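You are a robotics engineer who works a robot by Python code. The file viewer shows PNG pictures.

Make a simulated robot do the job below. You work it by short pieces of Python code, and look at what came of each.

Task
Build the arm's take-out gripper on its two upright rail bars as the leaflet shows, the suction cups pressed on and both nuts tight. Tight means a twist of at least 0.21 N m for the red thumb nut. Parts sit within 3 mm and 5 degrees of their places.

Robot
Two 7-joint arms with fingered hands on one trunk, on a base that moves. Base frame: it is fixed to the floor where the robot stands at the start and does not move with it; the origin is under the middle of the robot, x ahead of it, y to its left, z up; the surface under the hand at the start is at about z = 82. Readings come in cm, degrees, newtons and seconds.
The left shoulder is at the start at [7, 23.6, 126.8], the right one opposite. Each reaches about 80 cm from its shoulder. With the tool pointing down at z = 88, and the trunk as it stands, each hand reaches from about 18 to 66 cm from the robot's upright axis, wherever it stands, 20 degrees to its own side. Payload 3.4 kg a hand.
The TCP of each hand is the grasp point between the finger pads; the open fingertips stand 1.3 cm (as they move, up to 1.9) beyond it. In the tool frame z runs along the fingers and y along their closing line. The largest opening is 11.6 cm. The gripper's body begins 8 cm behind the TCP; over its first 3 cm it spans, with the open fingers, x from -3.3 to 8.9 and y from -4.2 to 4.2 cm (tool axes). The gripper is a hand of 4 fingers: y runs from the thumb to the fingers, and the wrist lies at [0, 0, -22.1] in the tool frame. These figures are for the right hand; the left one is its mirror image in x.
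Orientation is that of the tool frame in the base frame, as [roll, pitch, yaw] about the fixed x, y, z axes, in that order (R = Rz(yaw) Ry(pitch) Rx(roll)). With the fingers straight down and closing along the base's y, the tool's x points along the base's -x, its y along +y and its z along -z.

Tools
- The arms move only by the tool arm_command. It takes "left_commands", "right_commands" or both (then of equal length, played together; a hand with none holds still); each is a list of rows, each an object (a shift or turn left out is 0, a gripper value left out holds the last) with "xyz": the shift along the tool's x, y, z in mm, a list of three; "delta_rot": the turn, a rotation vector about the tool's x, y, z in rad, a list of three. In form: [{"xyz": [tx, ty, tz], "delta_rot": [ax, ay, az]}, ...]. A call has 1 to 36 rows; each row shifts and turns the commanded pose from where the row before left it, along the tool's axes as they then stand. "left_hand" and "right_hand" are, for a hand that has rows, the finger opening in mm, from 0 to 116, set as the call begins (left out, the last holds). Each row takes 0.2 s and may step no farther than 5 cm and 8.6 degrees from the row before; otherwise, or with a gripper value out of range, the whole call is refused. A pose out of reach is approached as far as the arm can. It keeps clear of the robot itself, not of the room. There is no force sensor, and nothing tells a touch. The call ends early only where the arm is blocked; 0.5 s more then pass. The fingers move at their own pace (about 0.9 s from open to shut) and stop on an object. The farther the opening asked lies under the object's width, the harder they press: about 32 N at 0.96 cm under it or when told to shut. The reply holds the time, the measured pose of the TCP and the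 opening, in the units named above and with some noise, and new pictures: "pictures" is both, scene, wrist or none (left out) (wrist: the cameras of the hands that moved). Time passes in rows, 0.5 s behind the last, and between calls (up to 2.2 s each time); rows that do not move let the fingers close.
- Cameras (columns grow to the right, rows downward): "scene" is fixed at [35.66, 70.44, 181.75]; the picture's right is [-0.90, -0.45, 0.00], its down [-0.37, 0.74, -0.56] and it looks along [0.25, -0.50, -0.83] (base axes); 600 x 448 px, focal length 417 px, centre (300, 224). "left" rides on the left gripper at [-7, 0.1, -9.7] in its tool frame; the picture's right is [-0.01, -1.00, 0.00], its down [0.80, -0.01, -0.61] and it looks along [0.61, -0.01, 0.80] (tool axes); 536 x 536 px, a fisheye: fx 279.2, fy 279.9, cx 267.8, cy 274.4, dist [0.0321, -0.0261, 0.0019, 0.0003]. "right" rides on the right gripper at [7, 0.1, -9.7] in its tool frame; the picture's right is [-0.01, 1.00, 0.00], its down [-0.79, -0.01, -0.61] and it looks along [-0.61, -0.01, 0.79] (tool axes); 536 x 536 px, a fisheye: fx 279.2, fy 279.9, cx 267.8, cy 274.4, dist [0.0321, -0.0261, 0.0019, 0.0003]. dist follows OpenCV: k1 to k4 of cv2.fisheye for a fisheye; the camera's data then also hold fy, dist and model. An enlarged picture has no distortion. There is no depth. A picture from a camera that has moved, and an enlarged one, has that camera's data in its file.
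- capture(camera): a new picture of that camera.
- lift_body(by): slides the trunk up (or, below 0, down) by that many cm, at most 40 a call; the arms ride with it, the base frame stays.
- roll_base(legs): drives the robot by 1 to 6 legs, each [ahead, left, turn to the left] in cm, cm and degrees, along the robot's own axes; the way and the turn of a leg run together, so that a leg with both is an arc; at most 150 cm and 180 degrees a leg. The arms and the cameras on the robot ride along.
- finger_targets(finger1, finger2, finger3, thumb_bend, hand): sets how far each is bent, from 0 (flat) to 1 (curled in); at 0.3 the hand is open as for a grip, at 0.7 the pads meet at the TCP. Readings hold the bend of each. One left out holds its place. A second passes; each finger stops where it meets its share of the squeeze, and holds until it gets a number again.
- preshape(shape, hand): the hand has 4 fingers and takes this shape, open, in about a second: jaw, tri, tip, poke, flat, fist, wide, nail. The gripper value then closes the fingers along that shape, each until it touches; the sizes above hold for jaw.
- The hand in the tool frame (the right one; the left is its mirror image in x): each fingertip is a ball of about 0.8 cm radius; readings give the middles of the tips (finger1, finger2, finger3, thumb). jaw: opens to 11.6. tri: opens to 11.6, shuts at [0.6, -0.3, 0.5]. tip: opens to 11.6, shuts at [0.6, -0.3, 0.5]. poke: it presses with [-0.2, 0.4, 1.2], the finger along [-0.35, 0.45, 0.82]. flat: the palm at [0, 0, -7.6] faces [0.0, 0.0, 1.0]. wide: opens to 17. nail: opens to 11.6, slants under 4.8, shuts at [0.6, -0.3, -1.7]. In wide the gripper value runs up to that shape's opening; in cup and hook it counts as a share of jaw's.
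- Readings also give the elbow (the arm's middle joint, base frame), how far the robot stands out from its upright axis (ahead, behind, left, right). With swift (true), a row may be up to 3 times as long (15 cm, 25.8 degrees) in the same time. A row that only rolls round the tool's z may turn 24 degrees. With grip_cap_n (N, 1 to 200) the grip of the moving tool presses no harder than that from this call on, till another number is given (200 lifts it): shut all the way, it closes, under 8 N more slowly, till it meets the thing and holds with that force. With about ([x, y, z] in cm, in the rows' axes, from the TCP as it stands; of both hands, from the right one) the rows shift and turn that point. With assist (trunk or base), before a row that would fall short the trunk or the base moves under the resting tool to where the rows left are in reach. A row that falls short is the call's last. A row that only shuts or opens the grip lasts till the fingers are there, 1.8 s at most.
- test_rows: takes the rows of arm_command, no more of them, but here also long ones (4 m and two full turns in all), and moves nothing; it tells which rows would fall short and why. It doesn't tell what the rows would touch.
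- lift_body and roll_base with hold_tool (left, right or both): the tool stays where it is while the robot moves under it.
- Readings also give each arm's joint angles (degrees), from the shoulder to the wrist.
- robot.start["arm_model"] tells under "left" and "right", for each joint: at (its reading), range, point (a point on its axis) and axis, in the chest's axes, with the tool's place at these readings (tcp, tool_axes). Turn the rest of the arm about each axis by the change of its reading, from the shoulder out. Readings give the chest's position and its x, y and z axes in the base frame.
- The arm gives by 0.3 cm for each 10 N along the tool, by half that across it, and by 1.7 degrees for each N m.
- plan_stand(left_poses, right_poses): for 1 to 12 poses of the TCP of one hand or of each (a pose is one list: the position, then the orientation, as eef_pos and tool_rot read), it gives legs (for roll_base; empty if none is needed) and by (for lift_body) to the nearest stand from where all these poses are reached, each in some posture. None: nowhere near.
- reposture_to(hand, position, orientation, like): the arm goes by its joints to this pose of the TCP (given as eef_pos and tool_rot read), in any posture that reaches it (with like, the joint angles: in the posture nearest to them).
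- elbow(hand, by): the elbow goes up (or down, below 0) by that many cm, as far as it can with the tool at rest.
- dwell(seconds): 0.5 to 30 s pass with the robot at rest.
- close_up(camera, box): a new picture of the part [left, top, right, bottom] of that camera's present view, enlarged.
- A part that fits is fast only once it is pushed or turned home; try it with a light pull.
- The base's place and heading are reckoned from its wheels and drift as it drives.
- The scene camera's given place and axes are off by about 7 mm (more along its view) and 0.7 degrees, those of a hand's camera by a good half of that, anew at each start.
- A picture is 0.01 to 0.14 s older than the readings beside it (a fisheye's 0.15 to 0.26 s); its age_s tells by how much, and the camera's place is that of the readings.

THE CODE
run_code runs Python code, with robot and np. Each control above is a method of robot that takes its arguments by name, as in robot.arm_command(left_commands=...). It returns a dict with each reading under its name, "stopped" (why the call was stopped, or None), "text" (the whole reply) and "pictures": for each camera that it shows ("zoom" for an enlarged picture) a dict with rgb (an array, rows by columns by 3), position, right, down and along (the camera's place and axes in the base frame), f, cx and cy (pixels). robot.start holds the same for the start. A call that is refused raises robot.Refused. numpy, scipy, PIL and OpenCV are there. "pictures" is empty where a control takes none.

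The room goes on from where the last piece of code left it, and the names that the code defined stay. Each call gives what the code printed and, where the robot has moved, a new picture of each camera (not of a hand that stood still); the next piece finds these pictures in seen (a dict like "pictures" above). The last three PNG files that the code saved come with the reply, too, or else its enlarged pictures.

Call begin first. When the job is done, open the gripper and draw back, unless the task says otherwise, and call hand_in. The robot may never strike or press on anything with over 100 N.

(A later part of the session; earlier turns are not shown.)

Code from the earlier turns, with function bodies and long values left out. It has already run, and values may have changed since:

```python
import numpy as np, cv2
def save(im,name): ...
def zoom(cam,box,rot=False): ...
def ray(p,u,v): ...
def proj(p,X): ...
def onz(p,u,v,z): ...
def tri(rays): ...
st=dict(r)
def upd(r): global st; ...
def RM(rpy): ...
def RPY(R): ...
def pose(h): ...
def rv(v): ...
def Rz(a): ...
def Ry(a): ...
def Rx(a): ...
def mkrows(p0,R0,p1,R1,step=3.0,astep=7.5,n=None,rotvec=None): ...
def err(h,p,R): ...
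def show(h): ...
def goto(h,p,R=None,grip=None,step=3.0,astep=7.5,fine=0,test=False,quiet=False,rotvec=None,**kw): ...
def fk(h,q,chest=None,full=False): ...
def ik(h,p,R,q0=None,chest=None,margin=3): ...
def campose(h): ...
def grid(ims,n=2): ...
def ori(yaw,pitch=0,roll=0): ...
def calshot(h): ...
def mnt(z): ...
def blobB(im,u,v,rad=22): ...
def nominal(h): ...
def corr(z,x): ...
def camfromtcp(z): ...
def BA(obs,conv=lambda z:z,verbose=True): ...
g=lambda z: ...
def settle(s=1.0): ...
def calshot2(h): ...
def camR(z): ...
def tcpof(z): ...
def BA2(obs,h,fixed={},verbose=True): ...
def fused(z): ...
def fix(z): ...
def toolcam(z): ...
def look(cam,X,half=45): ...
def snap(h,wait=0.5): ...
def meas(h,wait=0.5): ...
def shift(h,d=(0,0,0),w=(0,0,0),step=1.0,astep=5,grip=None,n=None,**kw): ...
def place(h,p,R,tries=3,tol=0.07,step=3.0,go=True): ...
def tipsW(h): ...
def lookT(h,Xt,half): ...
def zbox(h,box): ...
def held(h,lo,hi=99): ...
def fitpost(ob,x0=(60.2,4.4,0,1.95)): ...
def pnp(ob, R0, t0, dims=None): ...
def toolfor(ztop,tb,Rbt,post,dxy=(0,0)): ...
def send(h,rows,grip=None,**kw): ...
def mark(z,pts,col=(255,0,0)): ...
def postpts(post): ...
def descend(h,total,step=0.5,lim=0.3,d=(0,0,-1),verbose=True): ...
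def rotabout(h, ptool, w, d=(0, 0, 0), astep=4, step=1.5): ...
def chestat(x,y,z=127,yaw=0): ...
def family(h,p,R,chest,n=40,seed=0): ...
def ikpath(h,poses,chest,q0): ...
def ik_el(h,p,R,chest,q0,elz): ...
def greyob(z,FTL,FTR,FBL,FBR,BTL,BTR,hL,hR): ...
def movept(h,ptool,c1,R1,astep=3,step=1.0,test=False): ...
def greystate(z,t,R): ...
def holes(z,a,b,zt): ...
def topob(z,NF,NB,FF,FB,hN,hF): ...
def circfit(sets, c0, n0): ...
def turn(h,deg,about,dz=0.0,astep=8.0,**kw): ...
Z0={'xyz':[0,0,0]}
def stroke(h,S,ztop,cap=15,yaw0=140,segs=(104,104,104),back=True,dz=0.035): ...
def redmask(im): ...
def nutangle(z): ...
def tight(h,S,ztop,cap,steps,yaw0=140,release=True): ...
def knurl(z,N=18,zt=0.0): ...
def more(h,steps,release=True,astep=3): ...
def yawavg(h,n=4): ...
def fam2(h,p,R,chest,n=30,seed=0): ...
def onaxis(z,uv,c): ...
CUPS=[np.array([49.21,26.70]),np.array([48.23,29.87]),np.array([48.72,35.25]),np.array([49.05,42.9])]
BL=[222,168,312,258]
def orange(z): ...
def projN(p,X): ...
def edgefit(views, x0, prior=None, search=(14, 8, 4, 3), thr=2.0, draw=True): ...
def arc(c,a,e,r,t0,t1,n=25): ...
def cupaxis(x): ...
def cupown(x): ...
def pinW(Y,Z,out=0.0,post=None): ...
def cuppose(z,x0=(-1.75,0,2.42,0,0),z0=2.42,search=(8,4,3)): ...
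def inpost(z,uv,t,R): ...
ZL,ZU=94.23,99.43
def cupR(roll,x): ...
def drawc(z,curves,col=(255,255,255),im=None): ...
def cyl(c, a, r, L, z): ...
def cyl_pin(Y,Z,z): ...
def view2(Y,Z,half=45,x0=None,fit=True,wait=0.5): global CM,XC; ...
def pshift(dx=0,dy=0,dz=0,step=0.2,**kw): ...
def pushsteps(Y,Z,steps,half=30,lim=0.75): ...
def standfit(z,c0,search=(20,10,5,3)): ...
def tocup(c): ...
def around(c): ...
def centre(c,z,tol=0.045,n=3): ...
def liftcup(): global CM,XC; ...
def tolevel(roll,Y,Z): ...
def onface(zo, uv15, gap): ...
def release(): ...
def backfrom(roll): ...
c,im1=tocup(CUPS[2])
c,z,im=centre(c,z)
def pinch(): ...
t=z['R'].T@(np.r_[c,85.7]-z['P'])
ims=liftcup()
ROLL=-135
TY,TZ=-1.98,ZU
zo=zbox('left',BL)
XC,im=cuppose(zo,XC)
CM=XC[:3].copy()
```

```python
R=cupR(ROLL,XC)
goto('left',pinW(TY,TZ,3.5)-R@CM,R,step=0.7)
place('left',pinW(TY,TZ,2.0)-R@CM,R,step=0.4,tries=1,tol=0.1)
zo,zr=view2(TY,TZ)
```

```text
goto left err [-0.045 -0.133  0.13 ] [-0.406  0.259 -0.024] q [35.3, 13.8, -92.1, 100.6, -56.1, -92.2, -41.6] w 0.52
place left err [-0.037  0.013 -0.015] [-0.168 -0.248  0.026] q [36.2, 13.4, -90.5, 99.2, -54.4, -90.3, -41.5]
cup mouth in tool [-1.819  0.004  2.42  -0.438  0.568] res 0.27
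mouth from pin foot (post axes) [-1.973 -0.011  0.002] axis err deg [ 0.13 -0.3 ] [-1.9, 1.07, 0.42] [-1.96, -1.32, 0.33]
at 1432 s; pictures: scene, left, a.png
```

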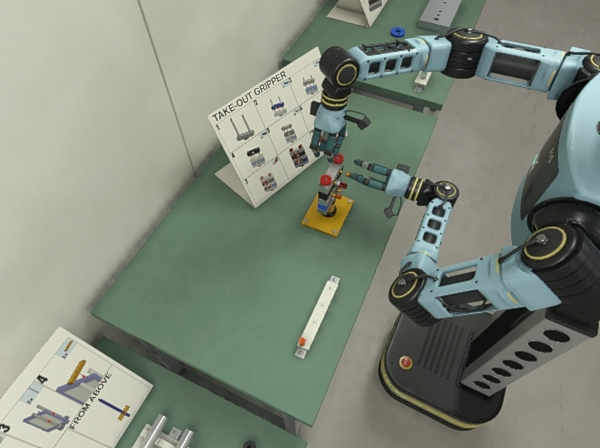

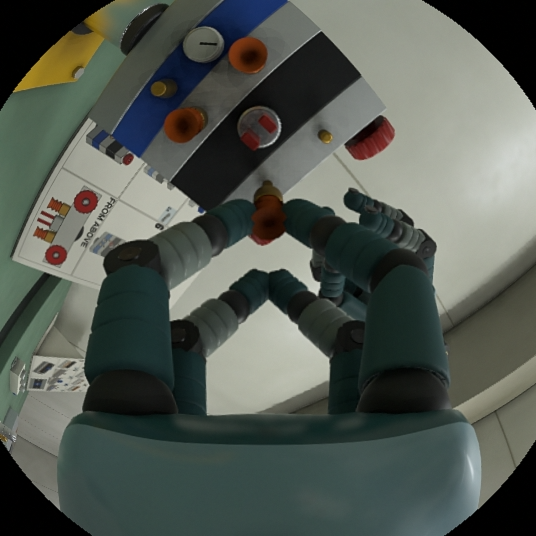

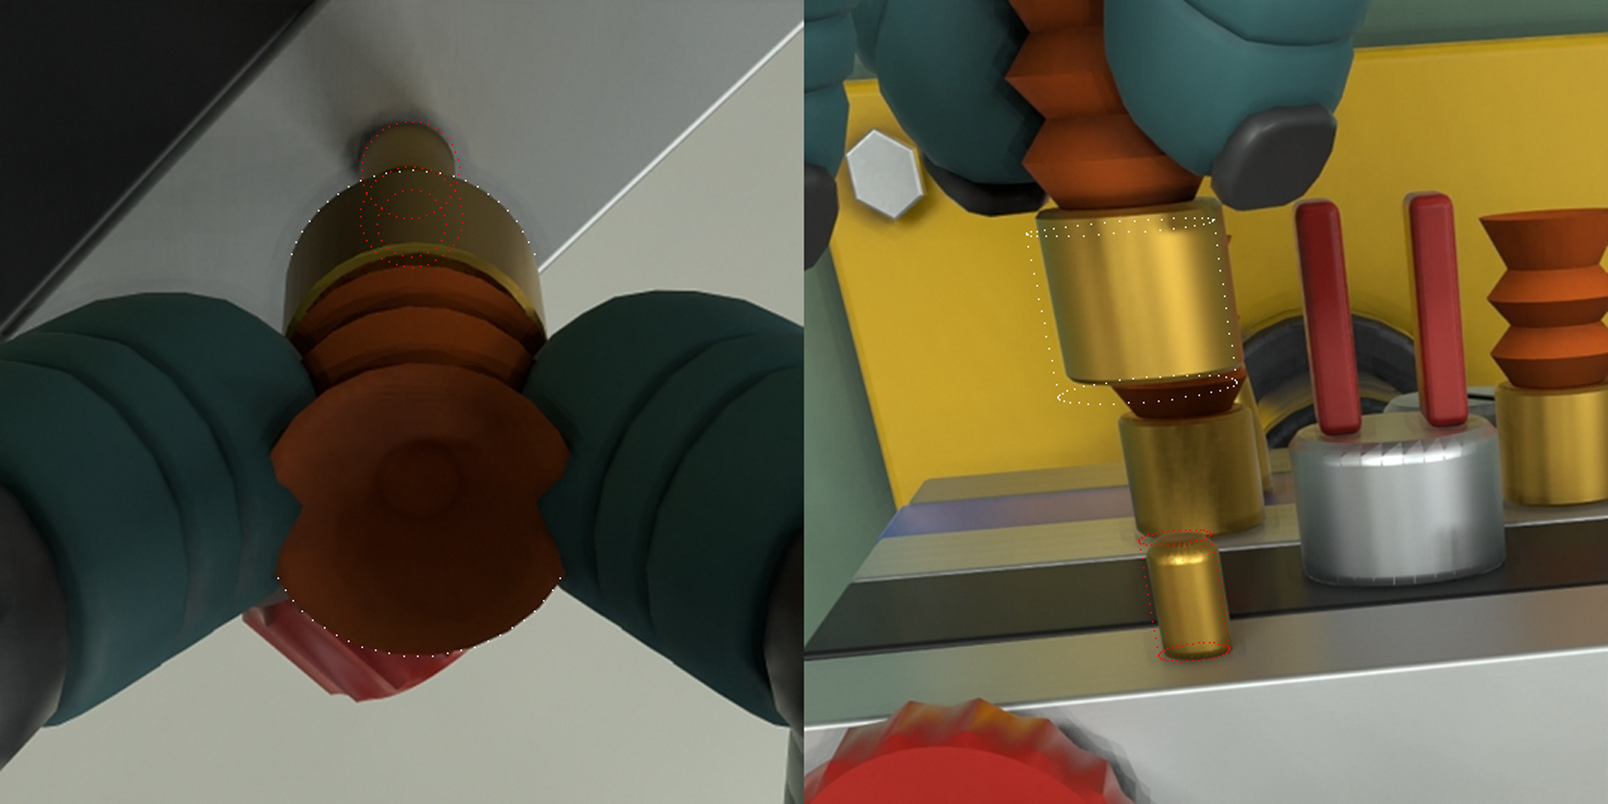

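```python
pshift(0.8,-0.02,0.03)
zo,zr=view2(TY,TZ,wait=0.7)
```

```text
cup mouth in tool [-1.817 -0.064  2.42  -0.576 -4.009] res 0.22
mouth from pin foot (post axes) [-1.081 -0.091  0.076] axis err deg [3.52 2.79] [-1.89, 1.24, 0.35] [-1.9, -1.18, 0.3]
at 1434 s; pictures: scene, left, a.png
```

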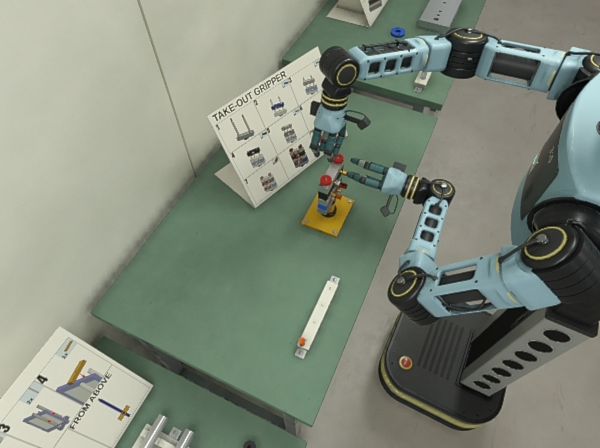

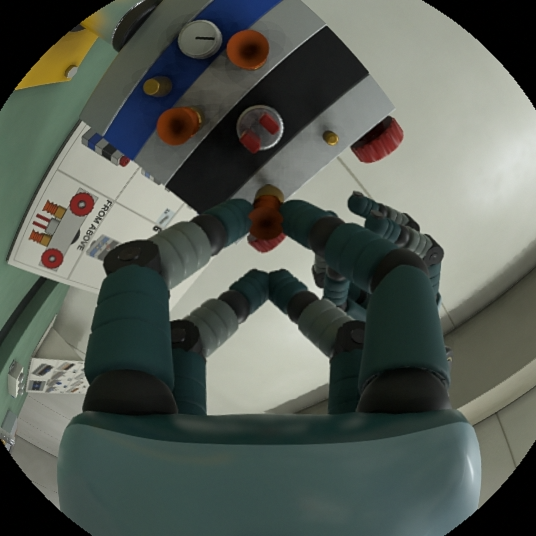

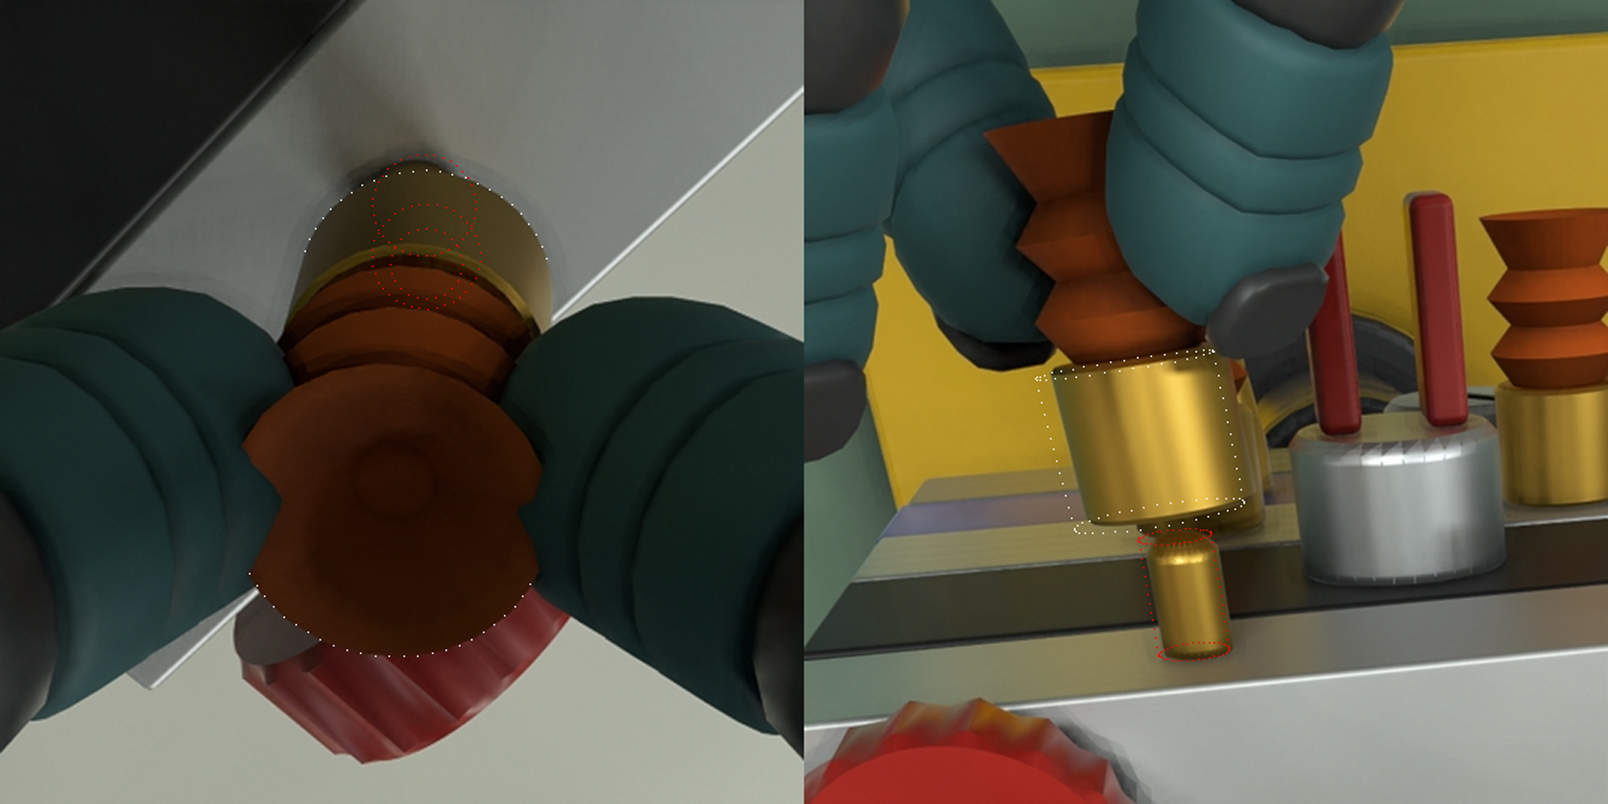

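```python
pshift(-1.2,step=0.3)
ims=[]
for i in range(4):
    settle(1.0);zo=zbox('left',BL);XC,im=cuppose(zo,XC);ims.append(im);print(st['left_fingertips'],st['left_bend'],st['left_grip_width'])
CM=XC[:3].copy()
save(grid(ims[::3],2),'a.png')
```

```text
cup mouth in tool [-1.817 -0.069  2.42  -0.746 -4.201] res 0.23
[[-1.89, 1.24, 0.35], [1.86, 0.44, 0.5], [1.91, -0.61, 0.5], [-1.9, -1.18, 0.3]] [0.67, 0.72, 0.71, 0.66] 0.63
cup mouth in tool [-1.817 -0.07   2.42  -0.795 -4.249] res 0.23
[[-1.89, 1.24, 0.35], [1.86, 0.44, 0.5], [1.91, -0.61, 0.5], [-1.9, -1.18, 0.3]] [0.67, 0.72, 0.71, 0.66] 0.63
cup mouth in tool [-1.822 -0.076  2.42  -1.251 -4.376] res 0.25
[[-1.89, 1.24, 0.35], [1.86, 0.44, 0.5], [1.91, -0.61, 0.5], [-1.9, -1.18, 0.3]] [0.67, 0.72, 0.71, 0.66] 0.61
cup mouth in tool [-1.823 -0.076  2.42  -1.27  -4.359] res 0.27
[[-1.89, 1.24, 0.35], [1.86, 0.44, 0.5], [1.91, -0.61, 0.5], [-1.9, -1.18, 0.3]] [0.67, 0.72, 0.71, 0.66] 0.61
at 1440 s; pictures: scene, left, a.png
```

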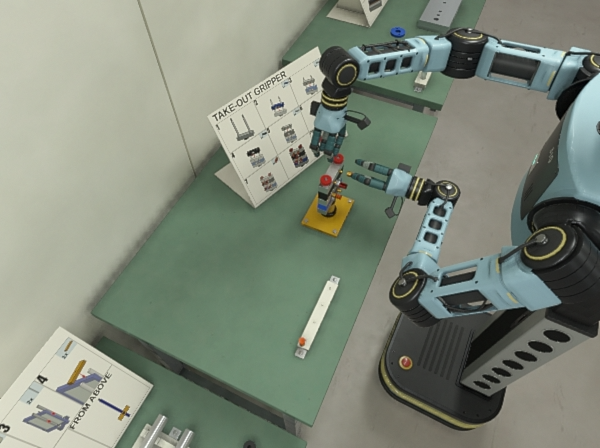

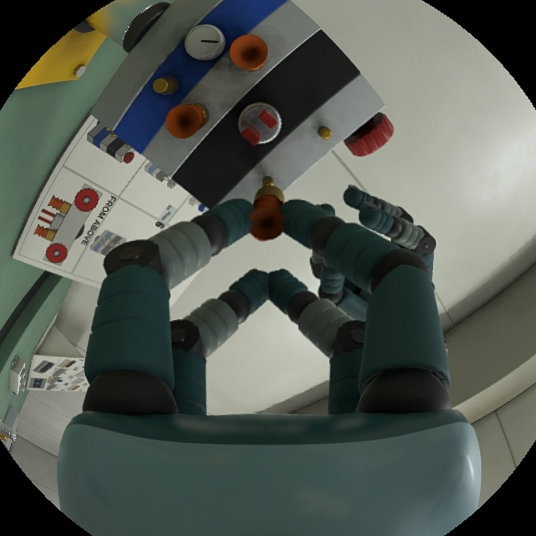

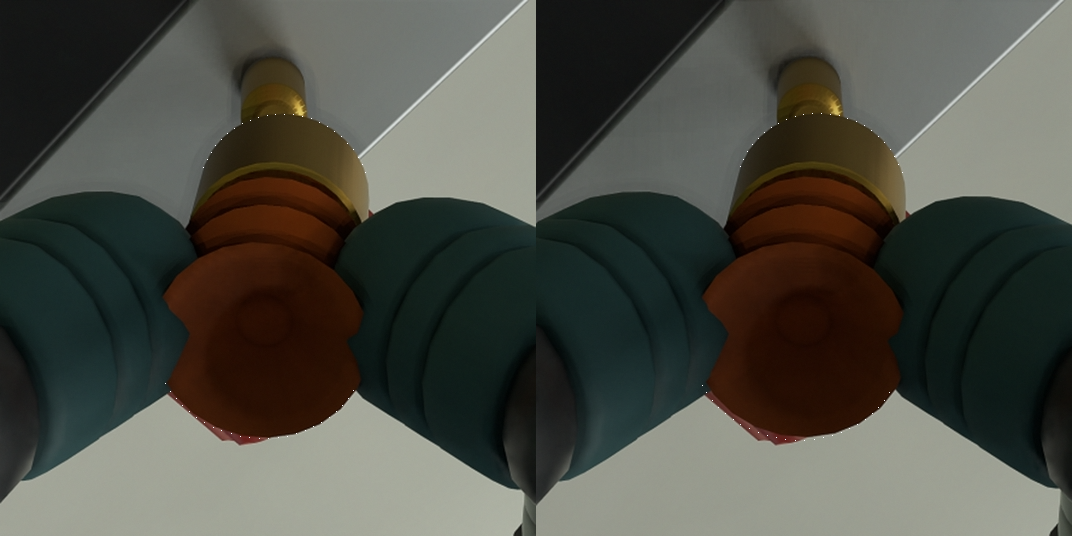

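```python
XC=np.array([-1.817,-0.069,2.42,-0.7,-4.2]);CM=XC[:3].copy()
R=cupR(ROLL,XC)
movept('left',CM,pinW(TY,TZ,2.3),R,astep=1.5,step=0.3)
place('left',pinW(TY,TZ,1.75)-R@CM,R,step=0.3,tries=1,tol=0.1)
zo,zr=view2(TY,TZ)
```

```text
place left err [ 0.014 -0.089 -0.156] [ 0.13  -0.222 -0.126] q [36.6, 16.9, -89.4, 103.9, -50.7, -86.3, -43.0]
cup mouth in tool [-1.819 -0.072  2.42  -0.619 -3.052] res 0.21
mouth from pin foot (post axes) [-1.763  0.095  0.144] axis err deg [-0.74 -0.98] [-1.89, 1.24, 0.35] [-1.9, -1.18, 0.3]
at 1444 s; pictures: scene, left, a.png
```

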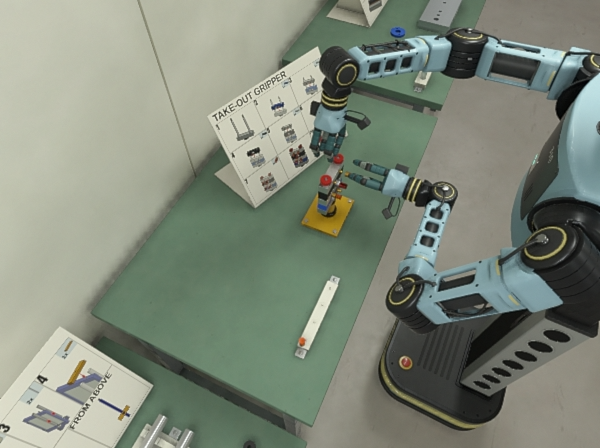

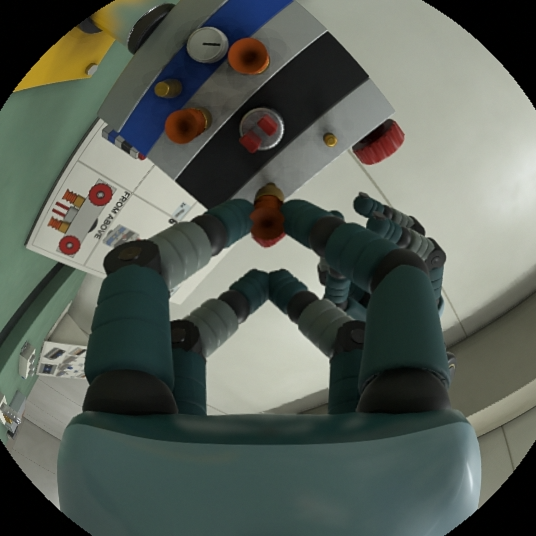

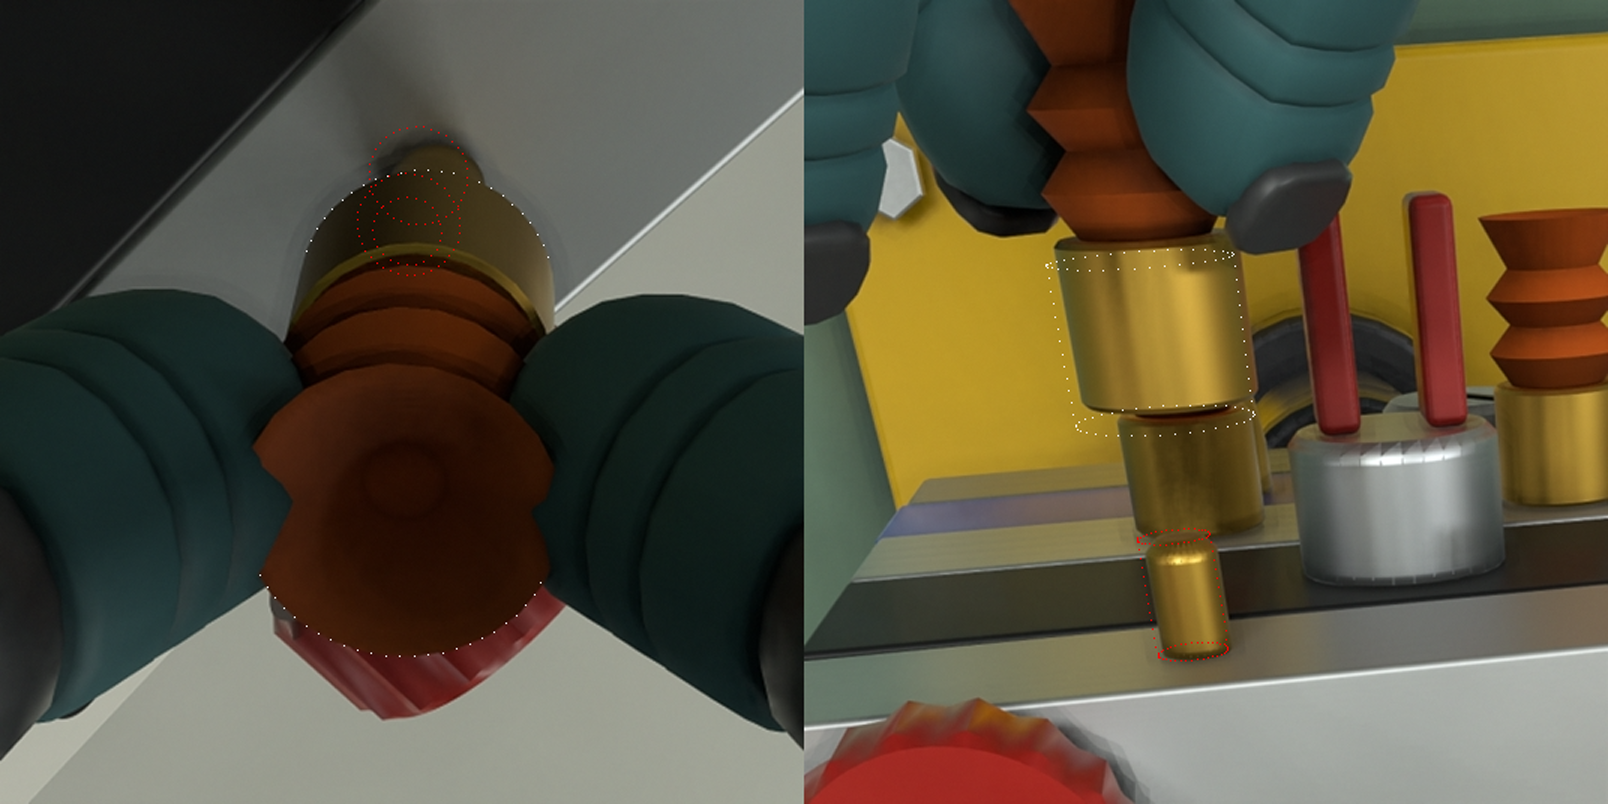

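```python
pshift(0.55,-0.12,0.02)
zo,zr=view2(TY,TZ,wait=0.7)
```

```text
cup mouth in tool [-1.824  0.005  2.42  -0.478  2.328] res 0.28
mouth from pin foot (post axes) [-1.255 -0.1    0.051] axis err deg [-4.67 -4.63] [-1.93, 1.08, 0.35] [-1.91, -1.23, 0.36]
at 1446 s; pictures: scene, left, a.png
```

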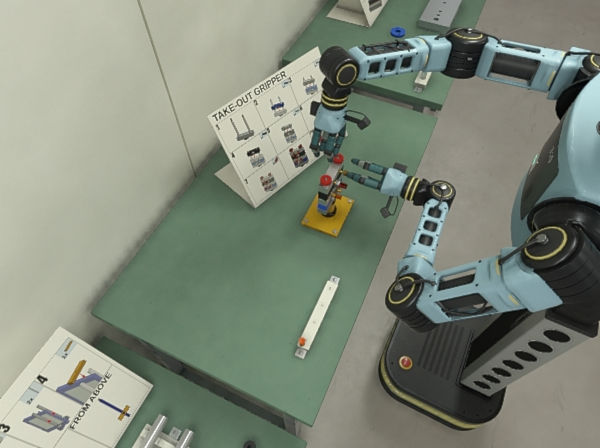

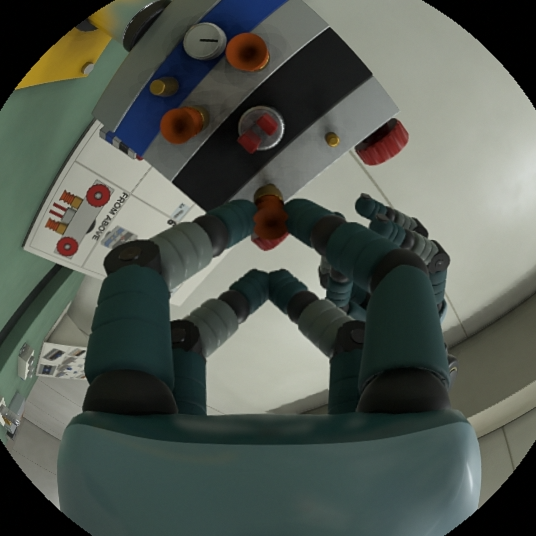

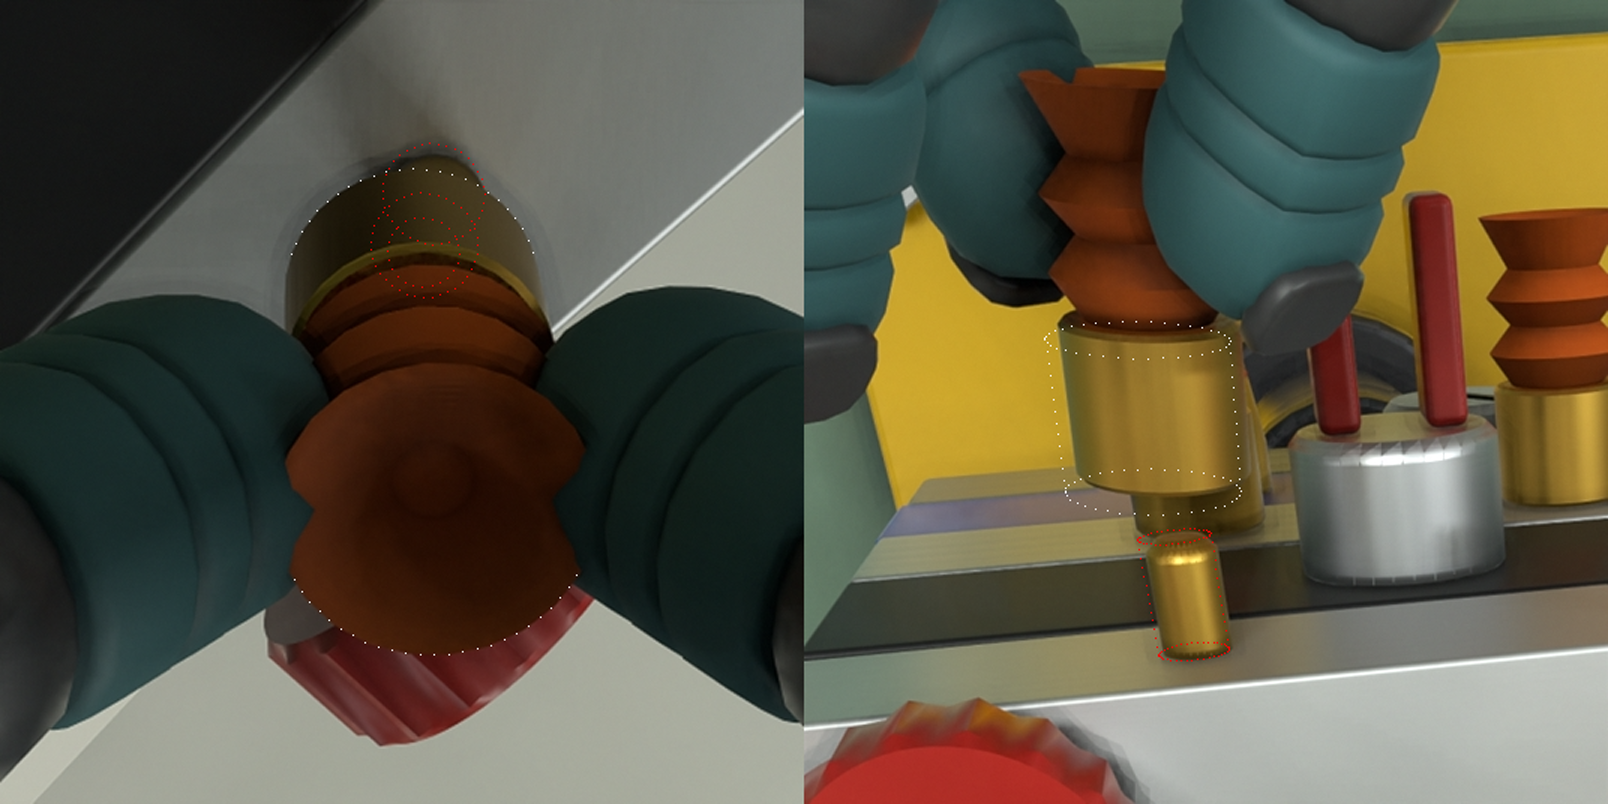

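```python
pshift(-0.6,step=0.3)
XM=np.array([-1.82,-0.03,2.42,-0.55,-0.9])
R=cupR(ROLL,XM)
movept('left',XM[:3],pinW(TY,TZ,1.9),R,astep=1.5,step=0.3)
place('left',pinW(TY,TZ,1.55)-R@XM[:3],R,step=0.3,tries=1,tol=0.1)
def cuppose2(z):
    best=None
    for ty,yy in ((-4,-0.07),(-1,-0.03),(2,0.0)):
        x,res,ims=edgefit([(toolcam(z),cupown)],[-1.82,yy,2.42,-0.5,ty],prior=lambda x:np.array([(x[2]-2.42)/0.002]),search=(8,4,3))
        if best is None or res<best[1]: best=(x,res)
    return best[0]
settle(0.5)
zo,zr=view2(TY,TZ,x0=cuppose2(zbox('left',BL)))
```

```text
place left err [0.058 0.138 0.018] [ 0.323 -0.261 -0.118] q [37.0, 14.3, -90.2, 100.0, -52.7, -88.7, -41.3]
cup mouth in tool [-1.824  0.011  2.42  -0.881  1.26 ] res 0.22
mouth from pin foot (post axes) [-1.622 -0.164 -0.078] axis err deg [-1.18 -2.03] [-1.95, 1.11, 0.37] [-1.91, -1.23, 0.36]
at 1451 s; pictures: scene, left, a.png
```

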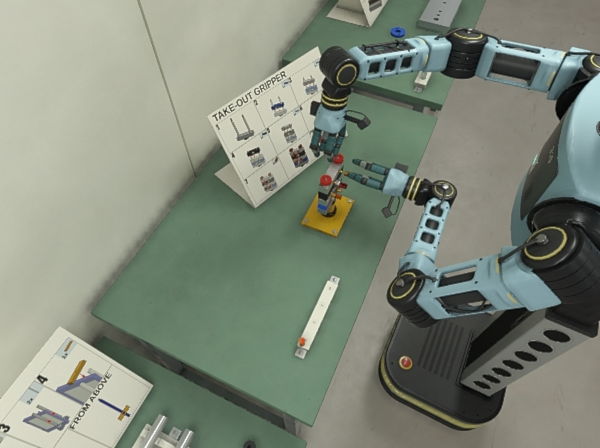

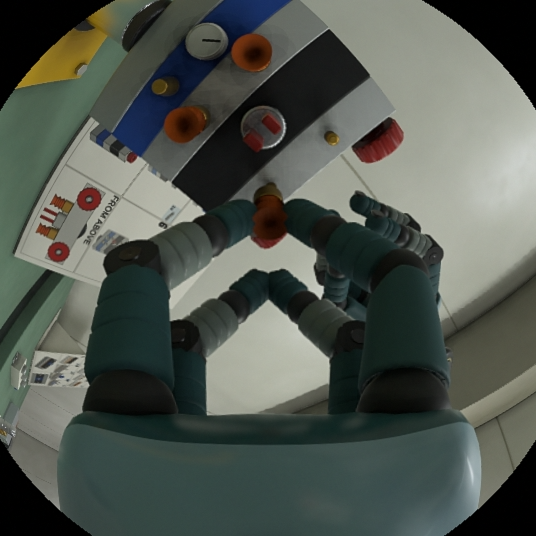

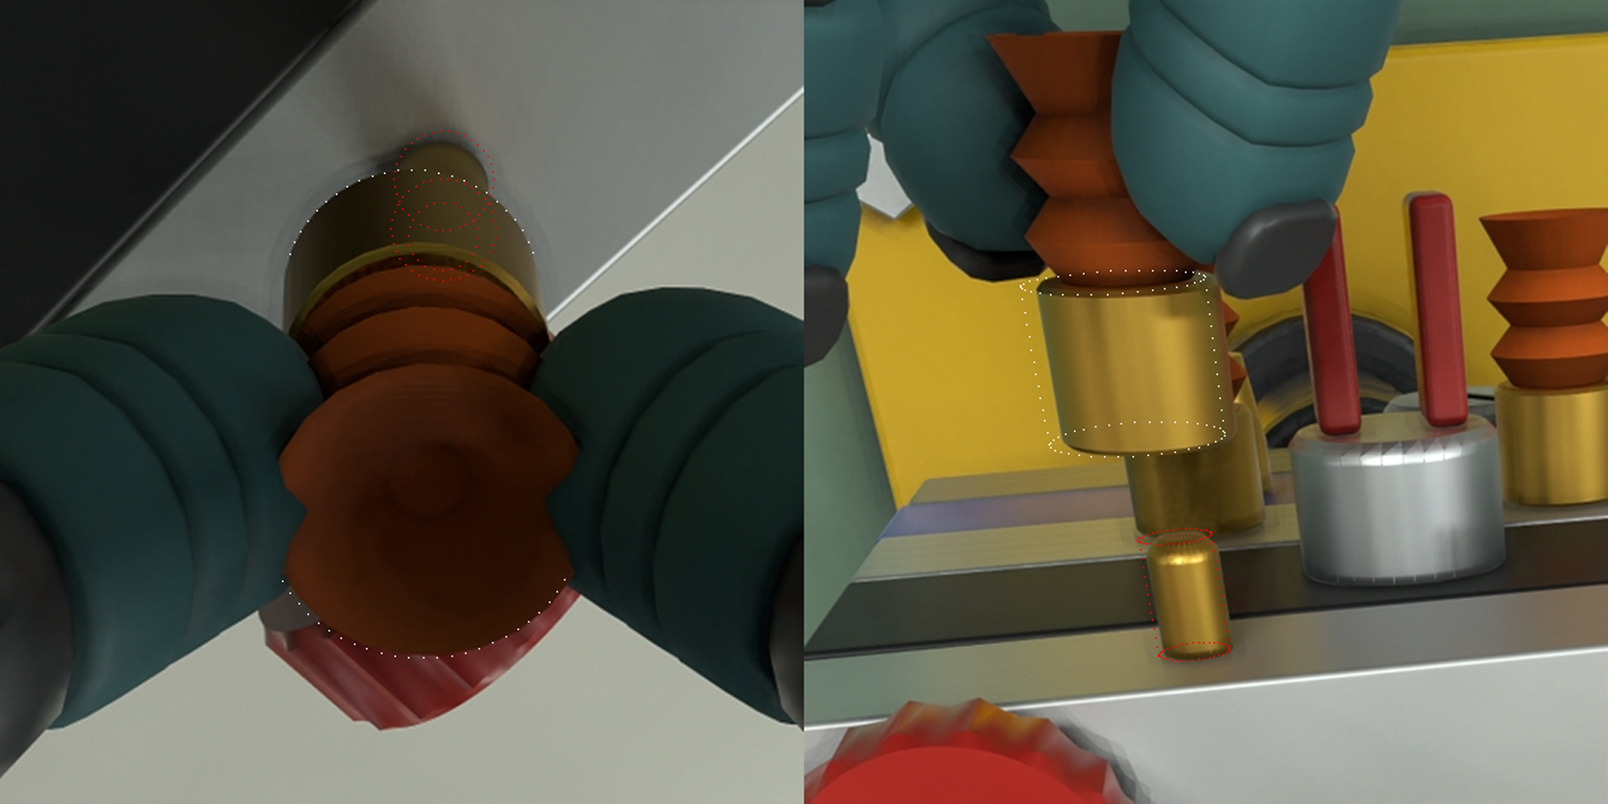

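```python
pshift(0.48,0.07,0.10);settle(0.5)
zo,zr=view2(TY,TZ,x0=cuppose2(zbox('left',BL)))
```

```text
cup mouth in tool [-1.83   0.016  2.42  -0.662  1.287] res 0.26
mouth from pin foot (post axes) [-1.141 -0.008  0.148] axis err deg [-1.37 -1.9 ] [-1.95, 1.11, 0.37] [-1.91, -1.23, 0.36]
at 1454 s; pictures: scene, left, a.png
```

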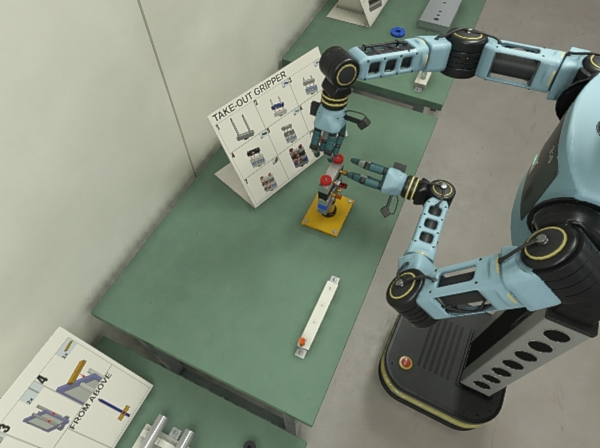

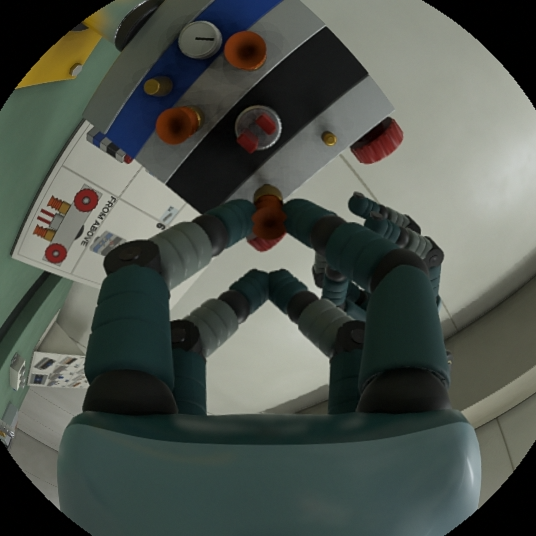

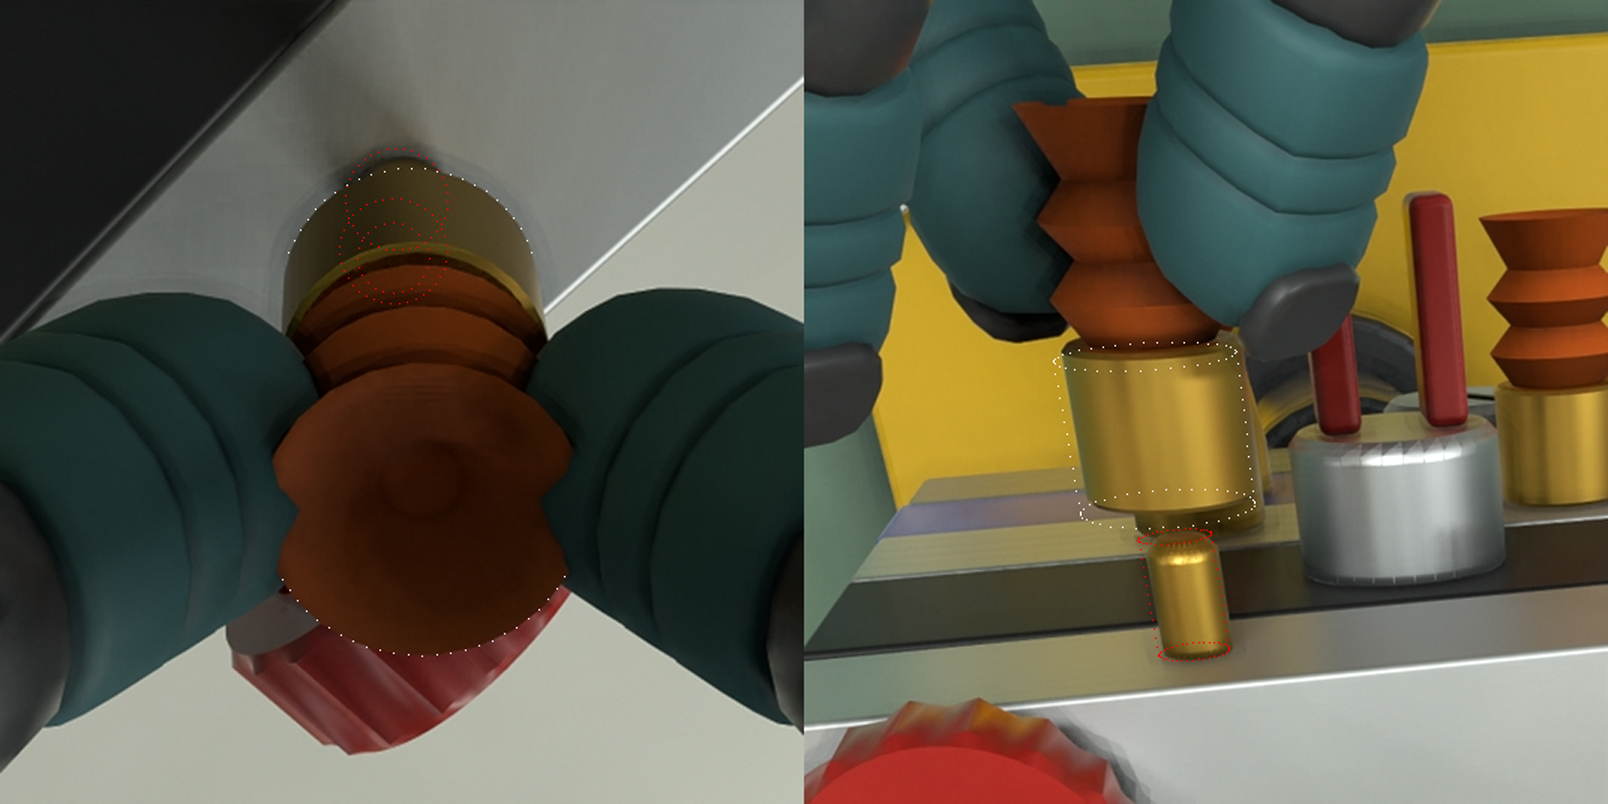

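```python
pshift(0.25,0.01,-0.04)
own,obs=pushsteps(TY,TZ,[0.25,0.25],lim=0.3)
```

```text
cmd 0.25 lag -0.05 mouth(model) [-0.6  -0.07 -0.  ] [-1.95, 1.11, 0.37] [-1.91, -1.23, 0.36]
cmd 0.50 lag 0.07 mouth(model) [-0.47 -0.1   0.09] [-1.95, 1.11, 0.37] [-1.82, -1.25, 0.38]
at 1458 s; pictures: scene, left, a.png
```

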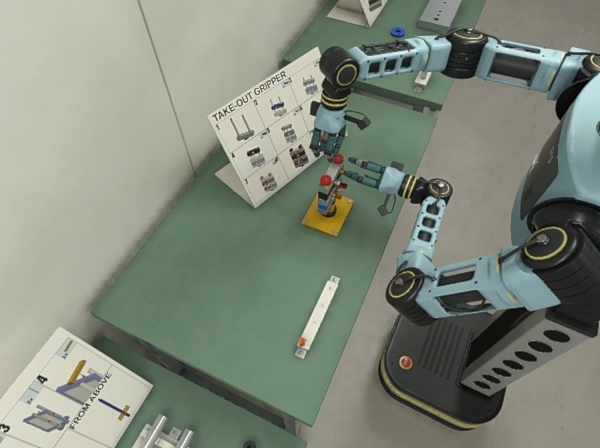

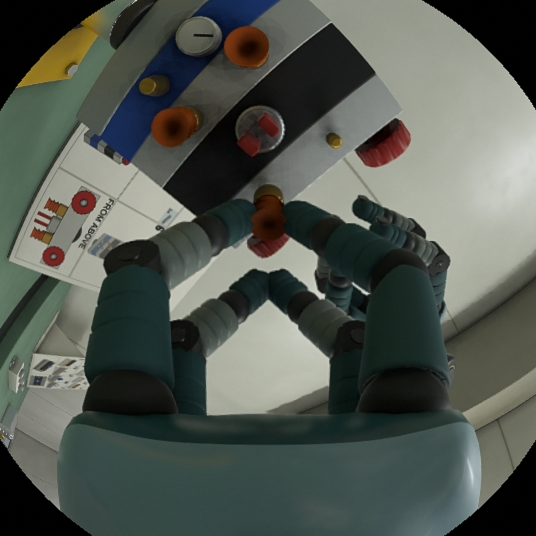

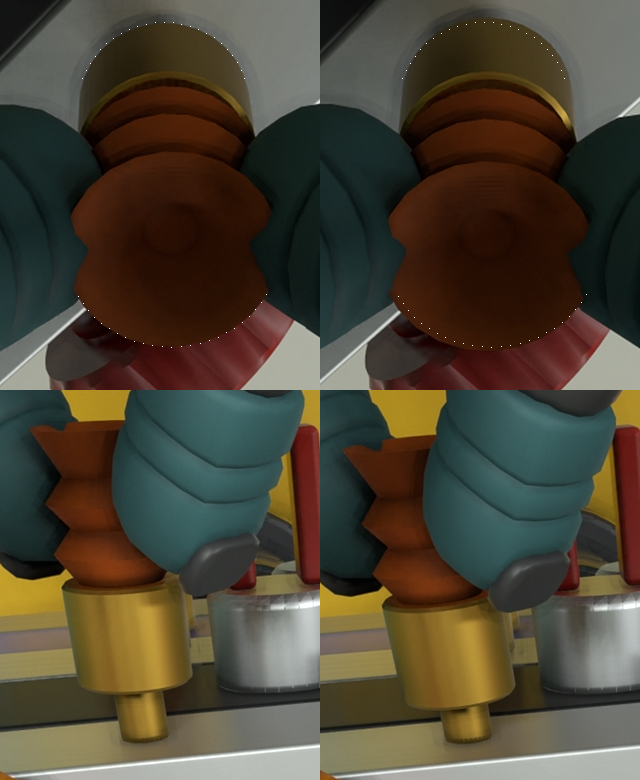

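```python
pshift(0.1,0.05,-0.04)
own,obs=pushsteps(TY,TZ,[0.2,0.25,0.2,0.2],lim=0.45)
```

```text
cmd 0.20 lag -0.16 mouth(model) [-0.02 -0.09  0.08] [-1.95, 1.11, 0.37] [-1.83, -1.18, 0.4]
cmd 0.45 lag 0.05 mouth(model) [ 0.01 -0.06  0.06] [-1.9, 1.25, 0.4] [-1.83, -1.18, 0.4]
cmd 0.65 lag 0.22 mouth(model) [ 0.05 -0.07  0.04] [-1.9, 1.25, 0.4] [-1.89, -1.23, 0.3]
cmd 0.85 lag 0.26 mouth(model) [ 0.2  -0.05 -0.03] [-1.9, 1.25, 0.4] [-1.89, -1.23, 0.3]
at 1464 s; pictures: scene, left, a.png
```

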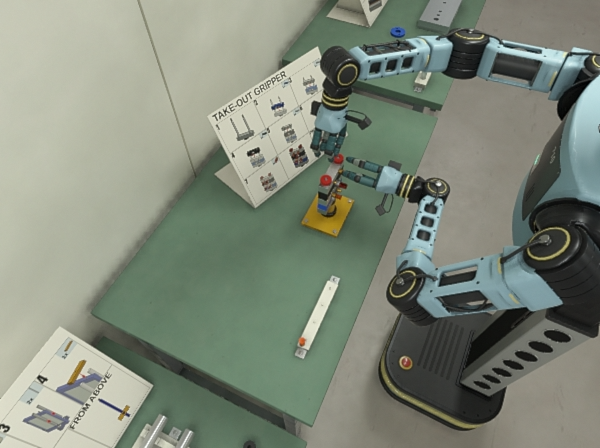

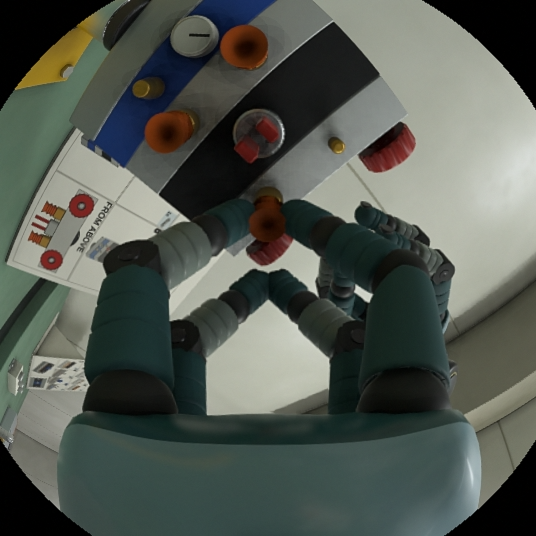

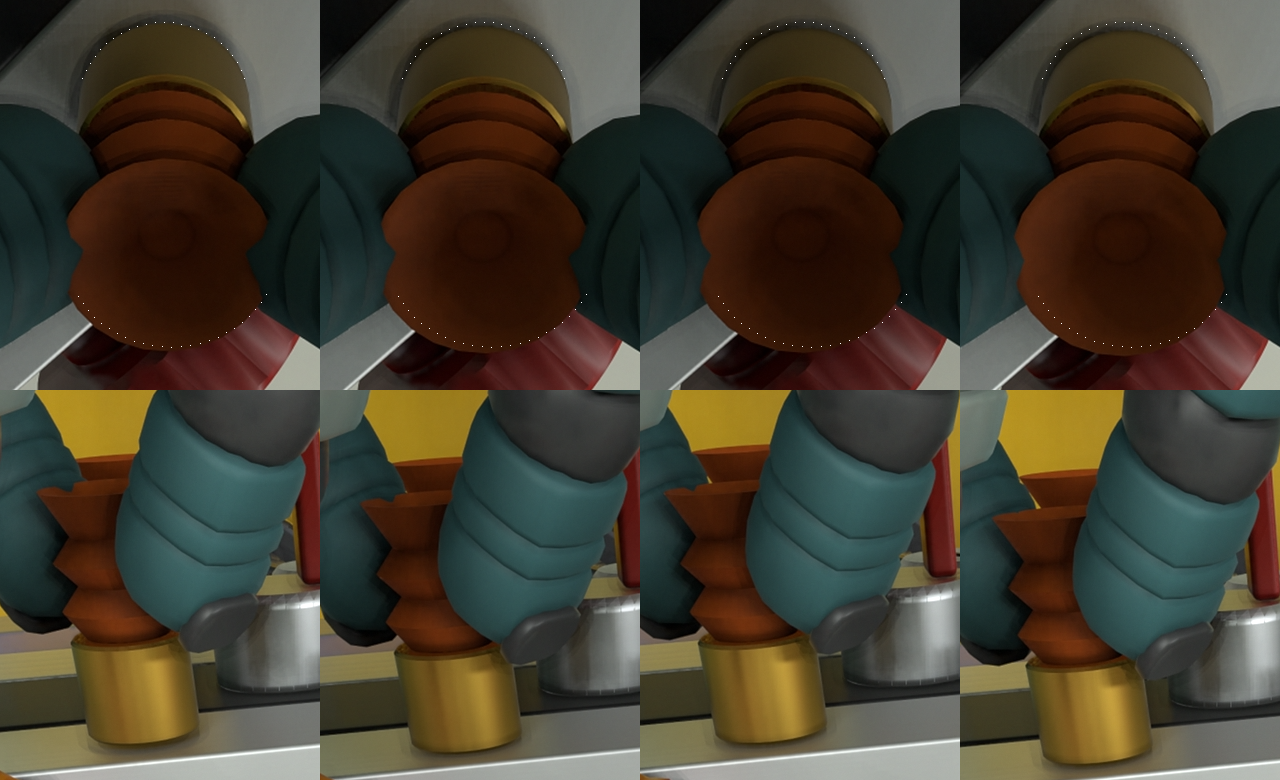

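```python
own,obs=pushsteps(TY,TZ,[0.12,-0.5,-0.15,-0.1],lim=0.6)
```

```text
cmd 0.12 lag 0.10 mouth(model) [ 0.22 -0.05  0.02] [-1.89, 1.11, 0.38] [-1.89, -1.23, 0.3]
cmd -0.38 lag -0.21 mouth(model) [ 0.05 -0.05 -0.05] [-1.89, 1.17, 0.4] [-1.89, -1.23, 0.3]
cmd -0.53 lag -0.33 mouth(model) [ 0.02 -0.07 -0.05] [-1.89, 1.17, 0.4] [-1.89, -1.23, 0.3]
cmd -0.63 lag -0.44 mouth(model) [ 0.02 -0.02 -0.03] [-1.84, 1.15, 0.45] [-1.93, -1.24, 0.48]
at 1469 s; pictures: scene, a.png
```

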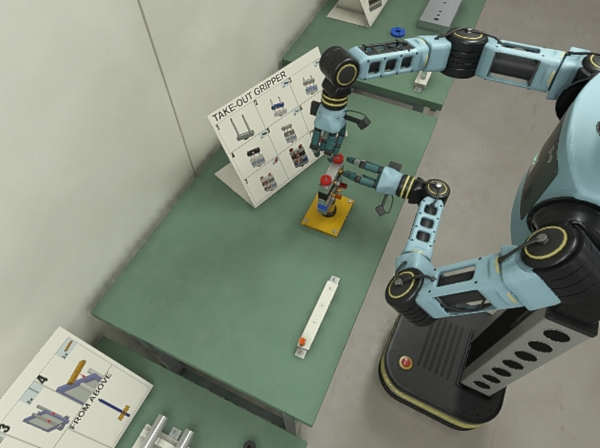

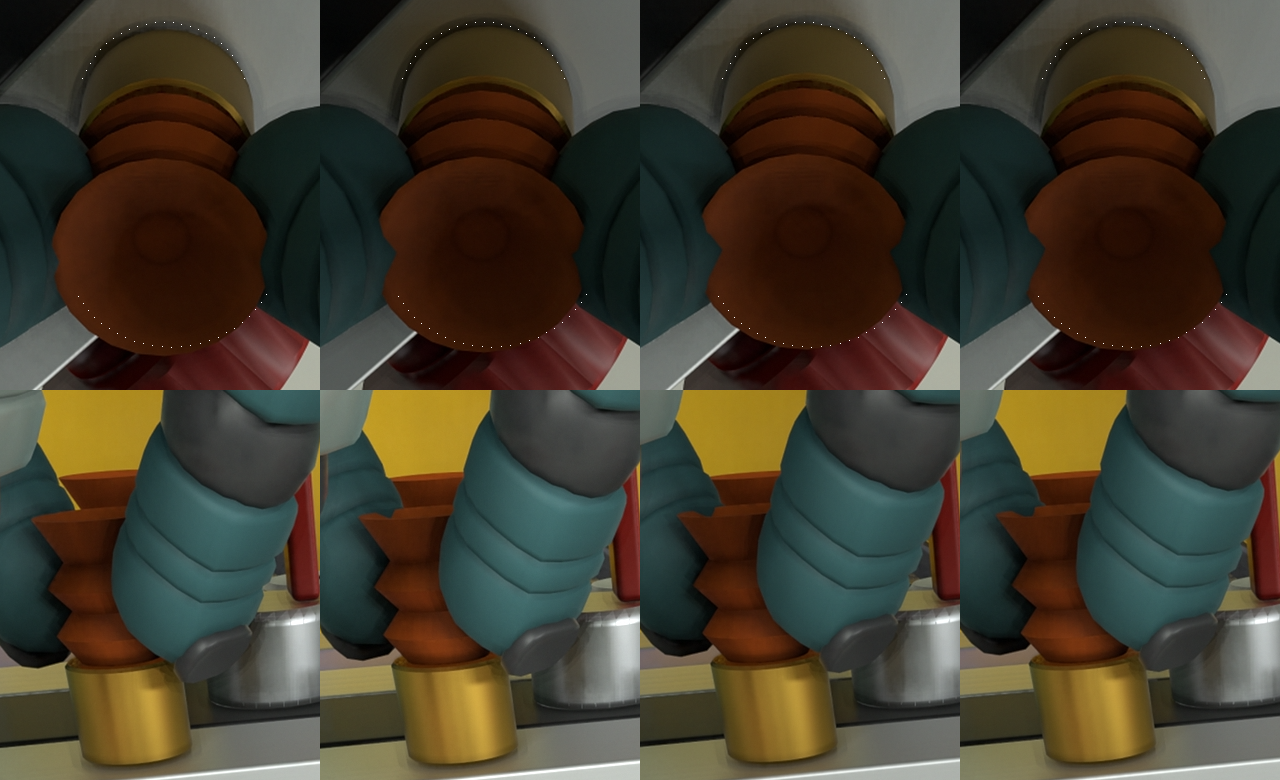

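```python
own,obs=pushsteps(TY,TZ,[-0.12,0.65,-0.42],lim=0.9)
```

```text
cmd -0.12 lag -0.14 mouth(model) [ 0.05 -0.12 -0.  ] [-1.84, 1.15, 0.45] [-1.93, -1.37, 0.35]
cmd 0.53 lag 0.38 mouth(model) [ 0.17 -0.08 -0.01] [-1.84, 1.15, 0.45] [-1.95, -1.21, 0.46]
cmd 0.11 lag 0.00 mouth(model) [ 0.12 -0.07  0.01] [-1.84, 1.15, 0.45] [-1.87, -1.2, 0.37]
at 1473 s; pictures: scene, a.png
```

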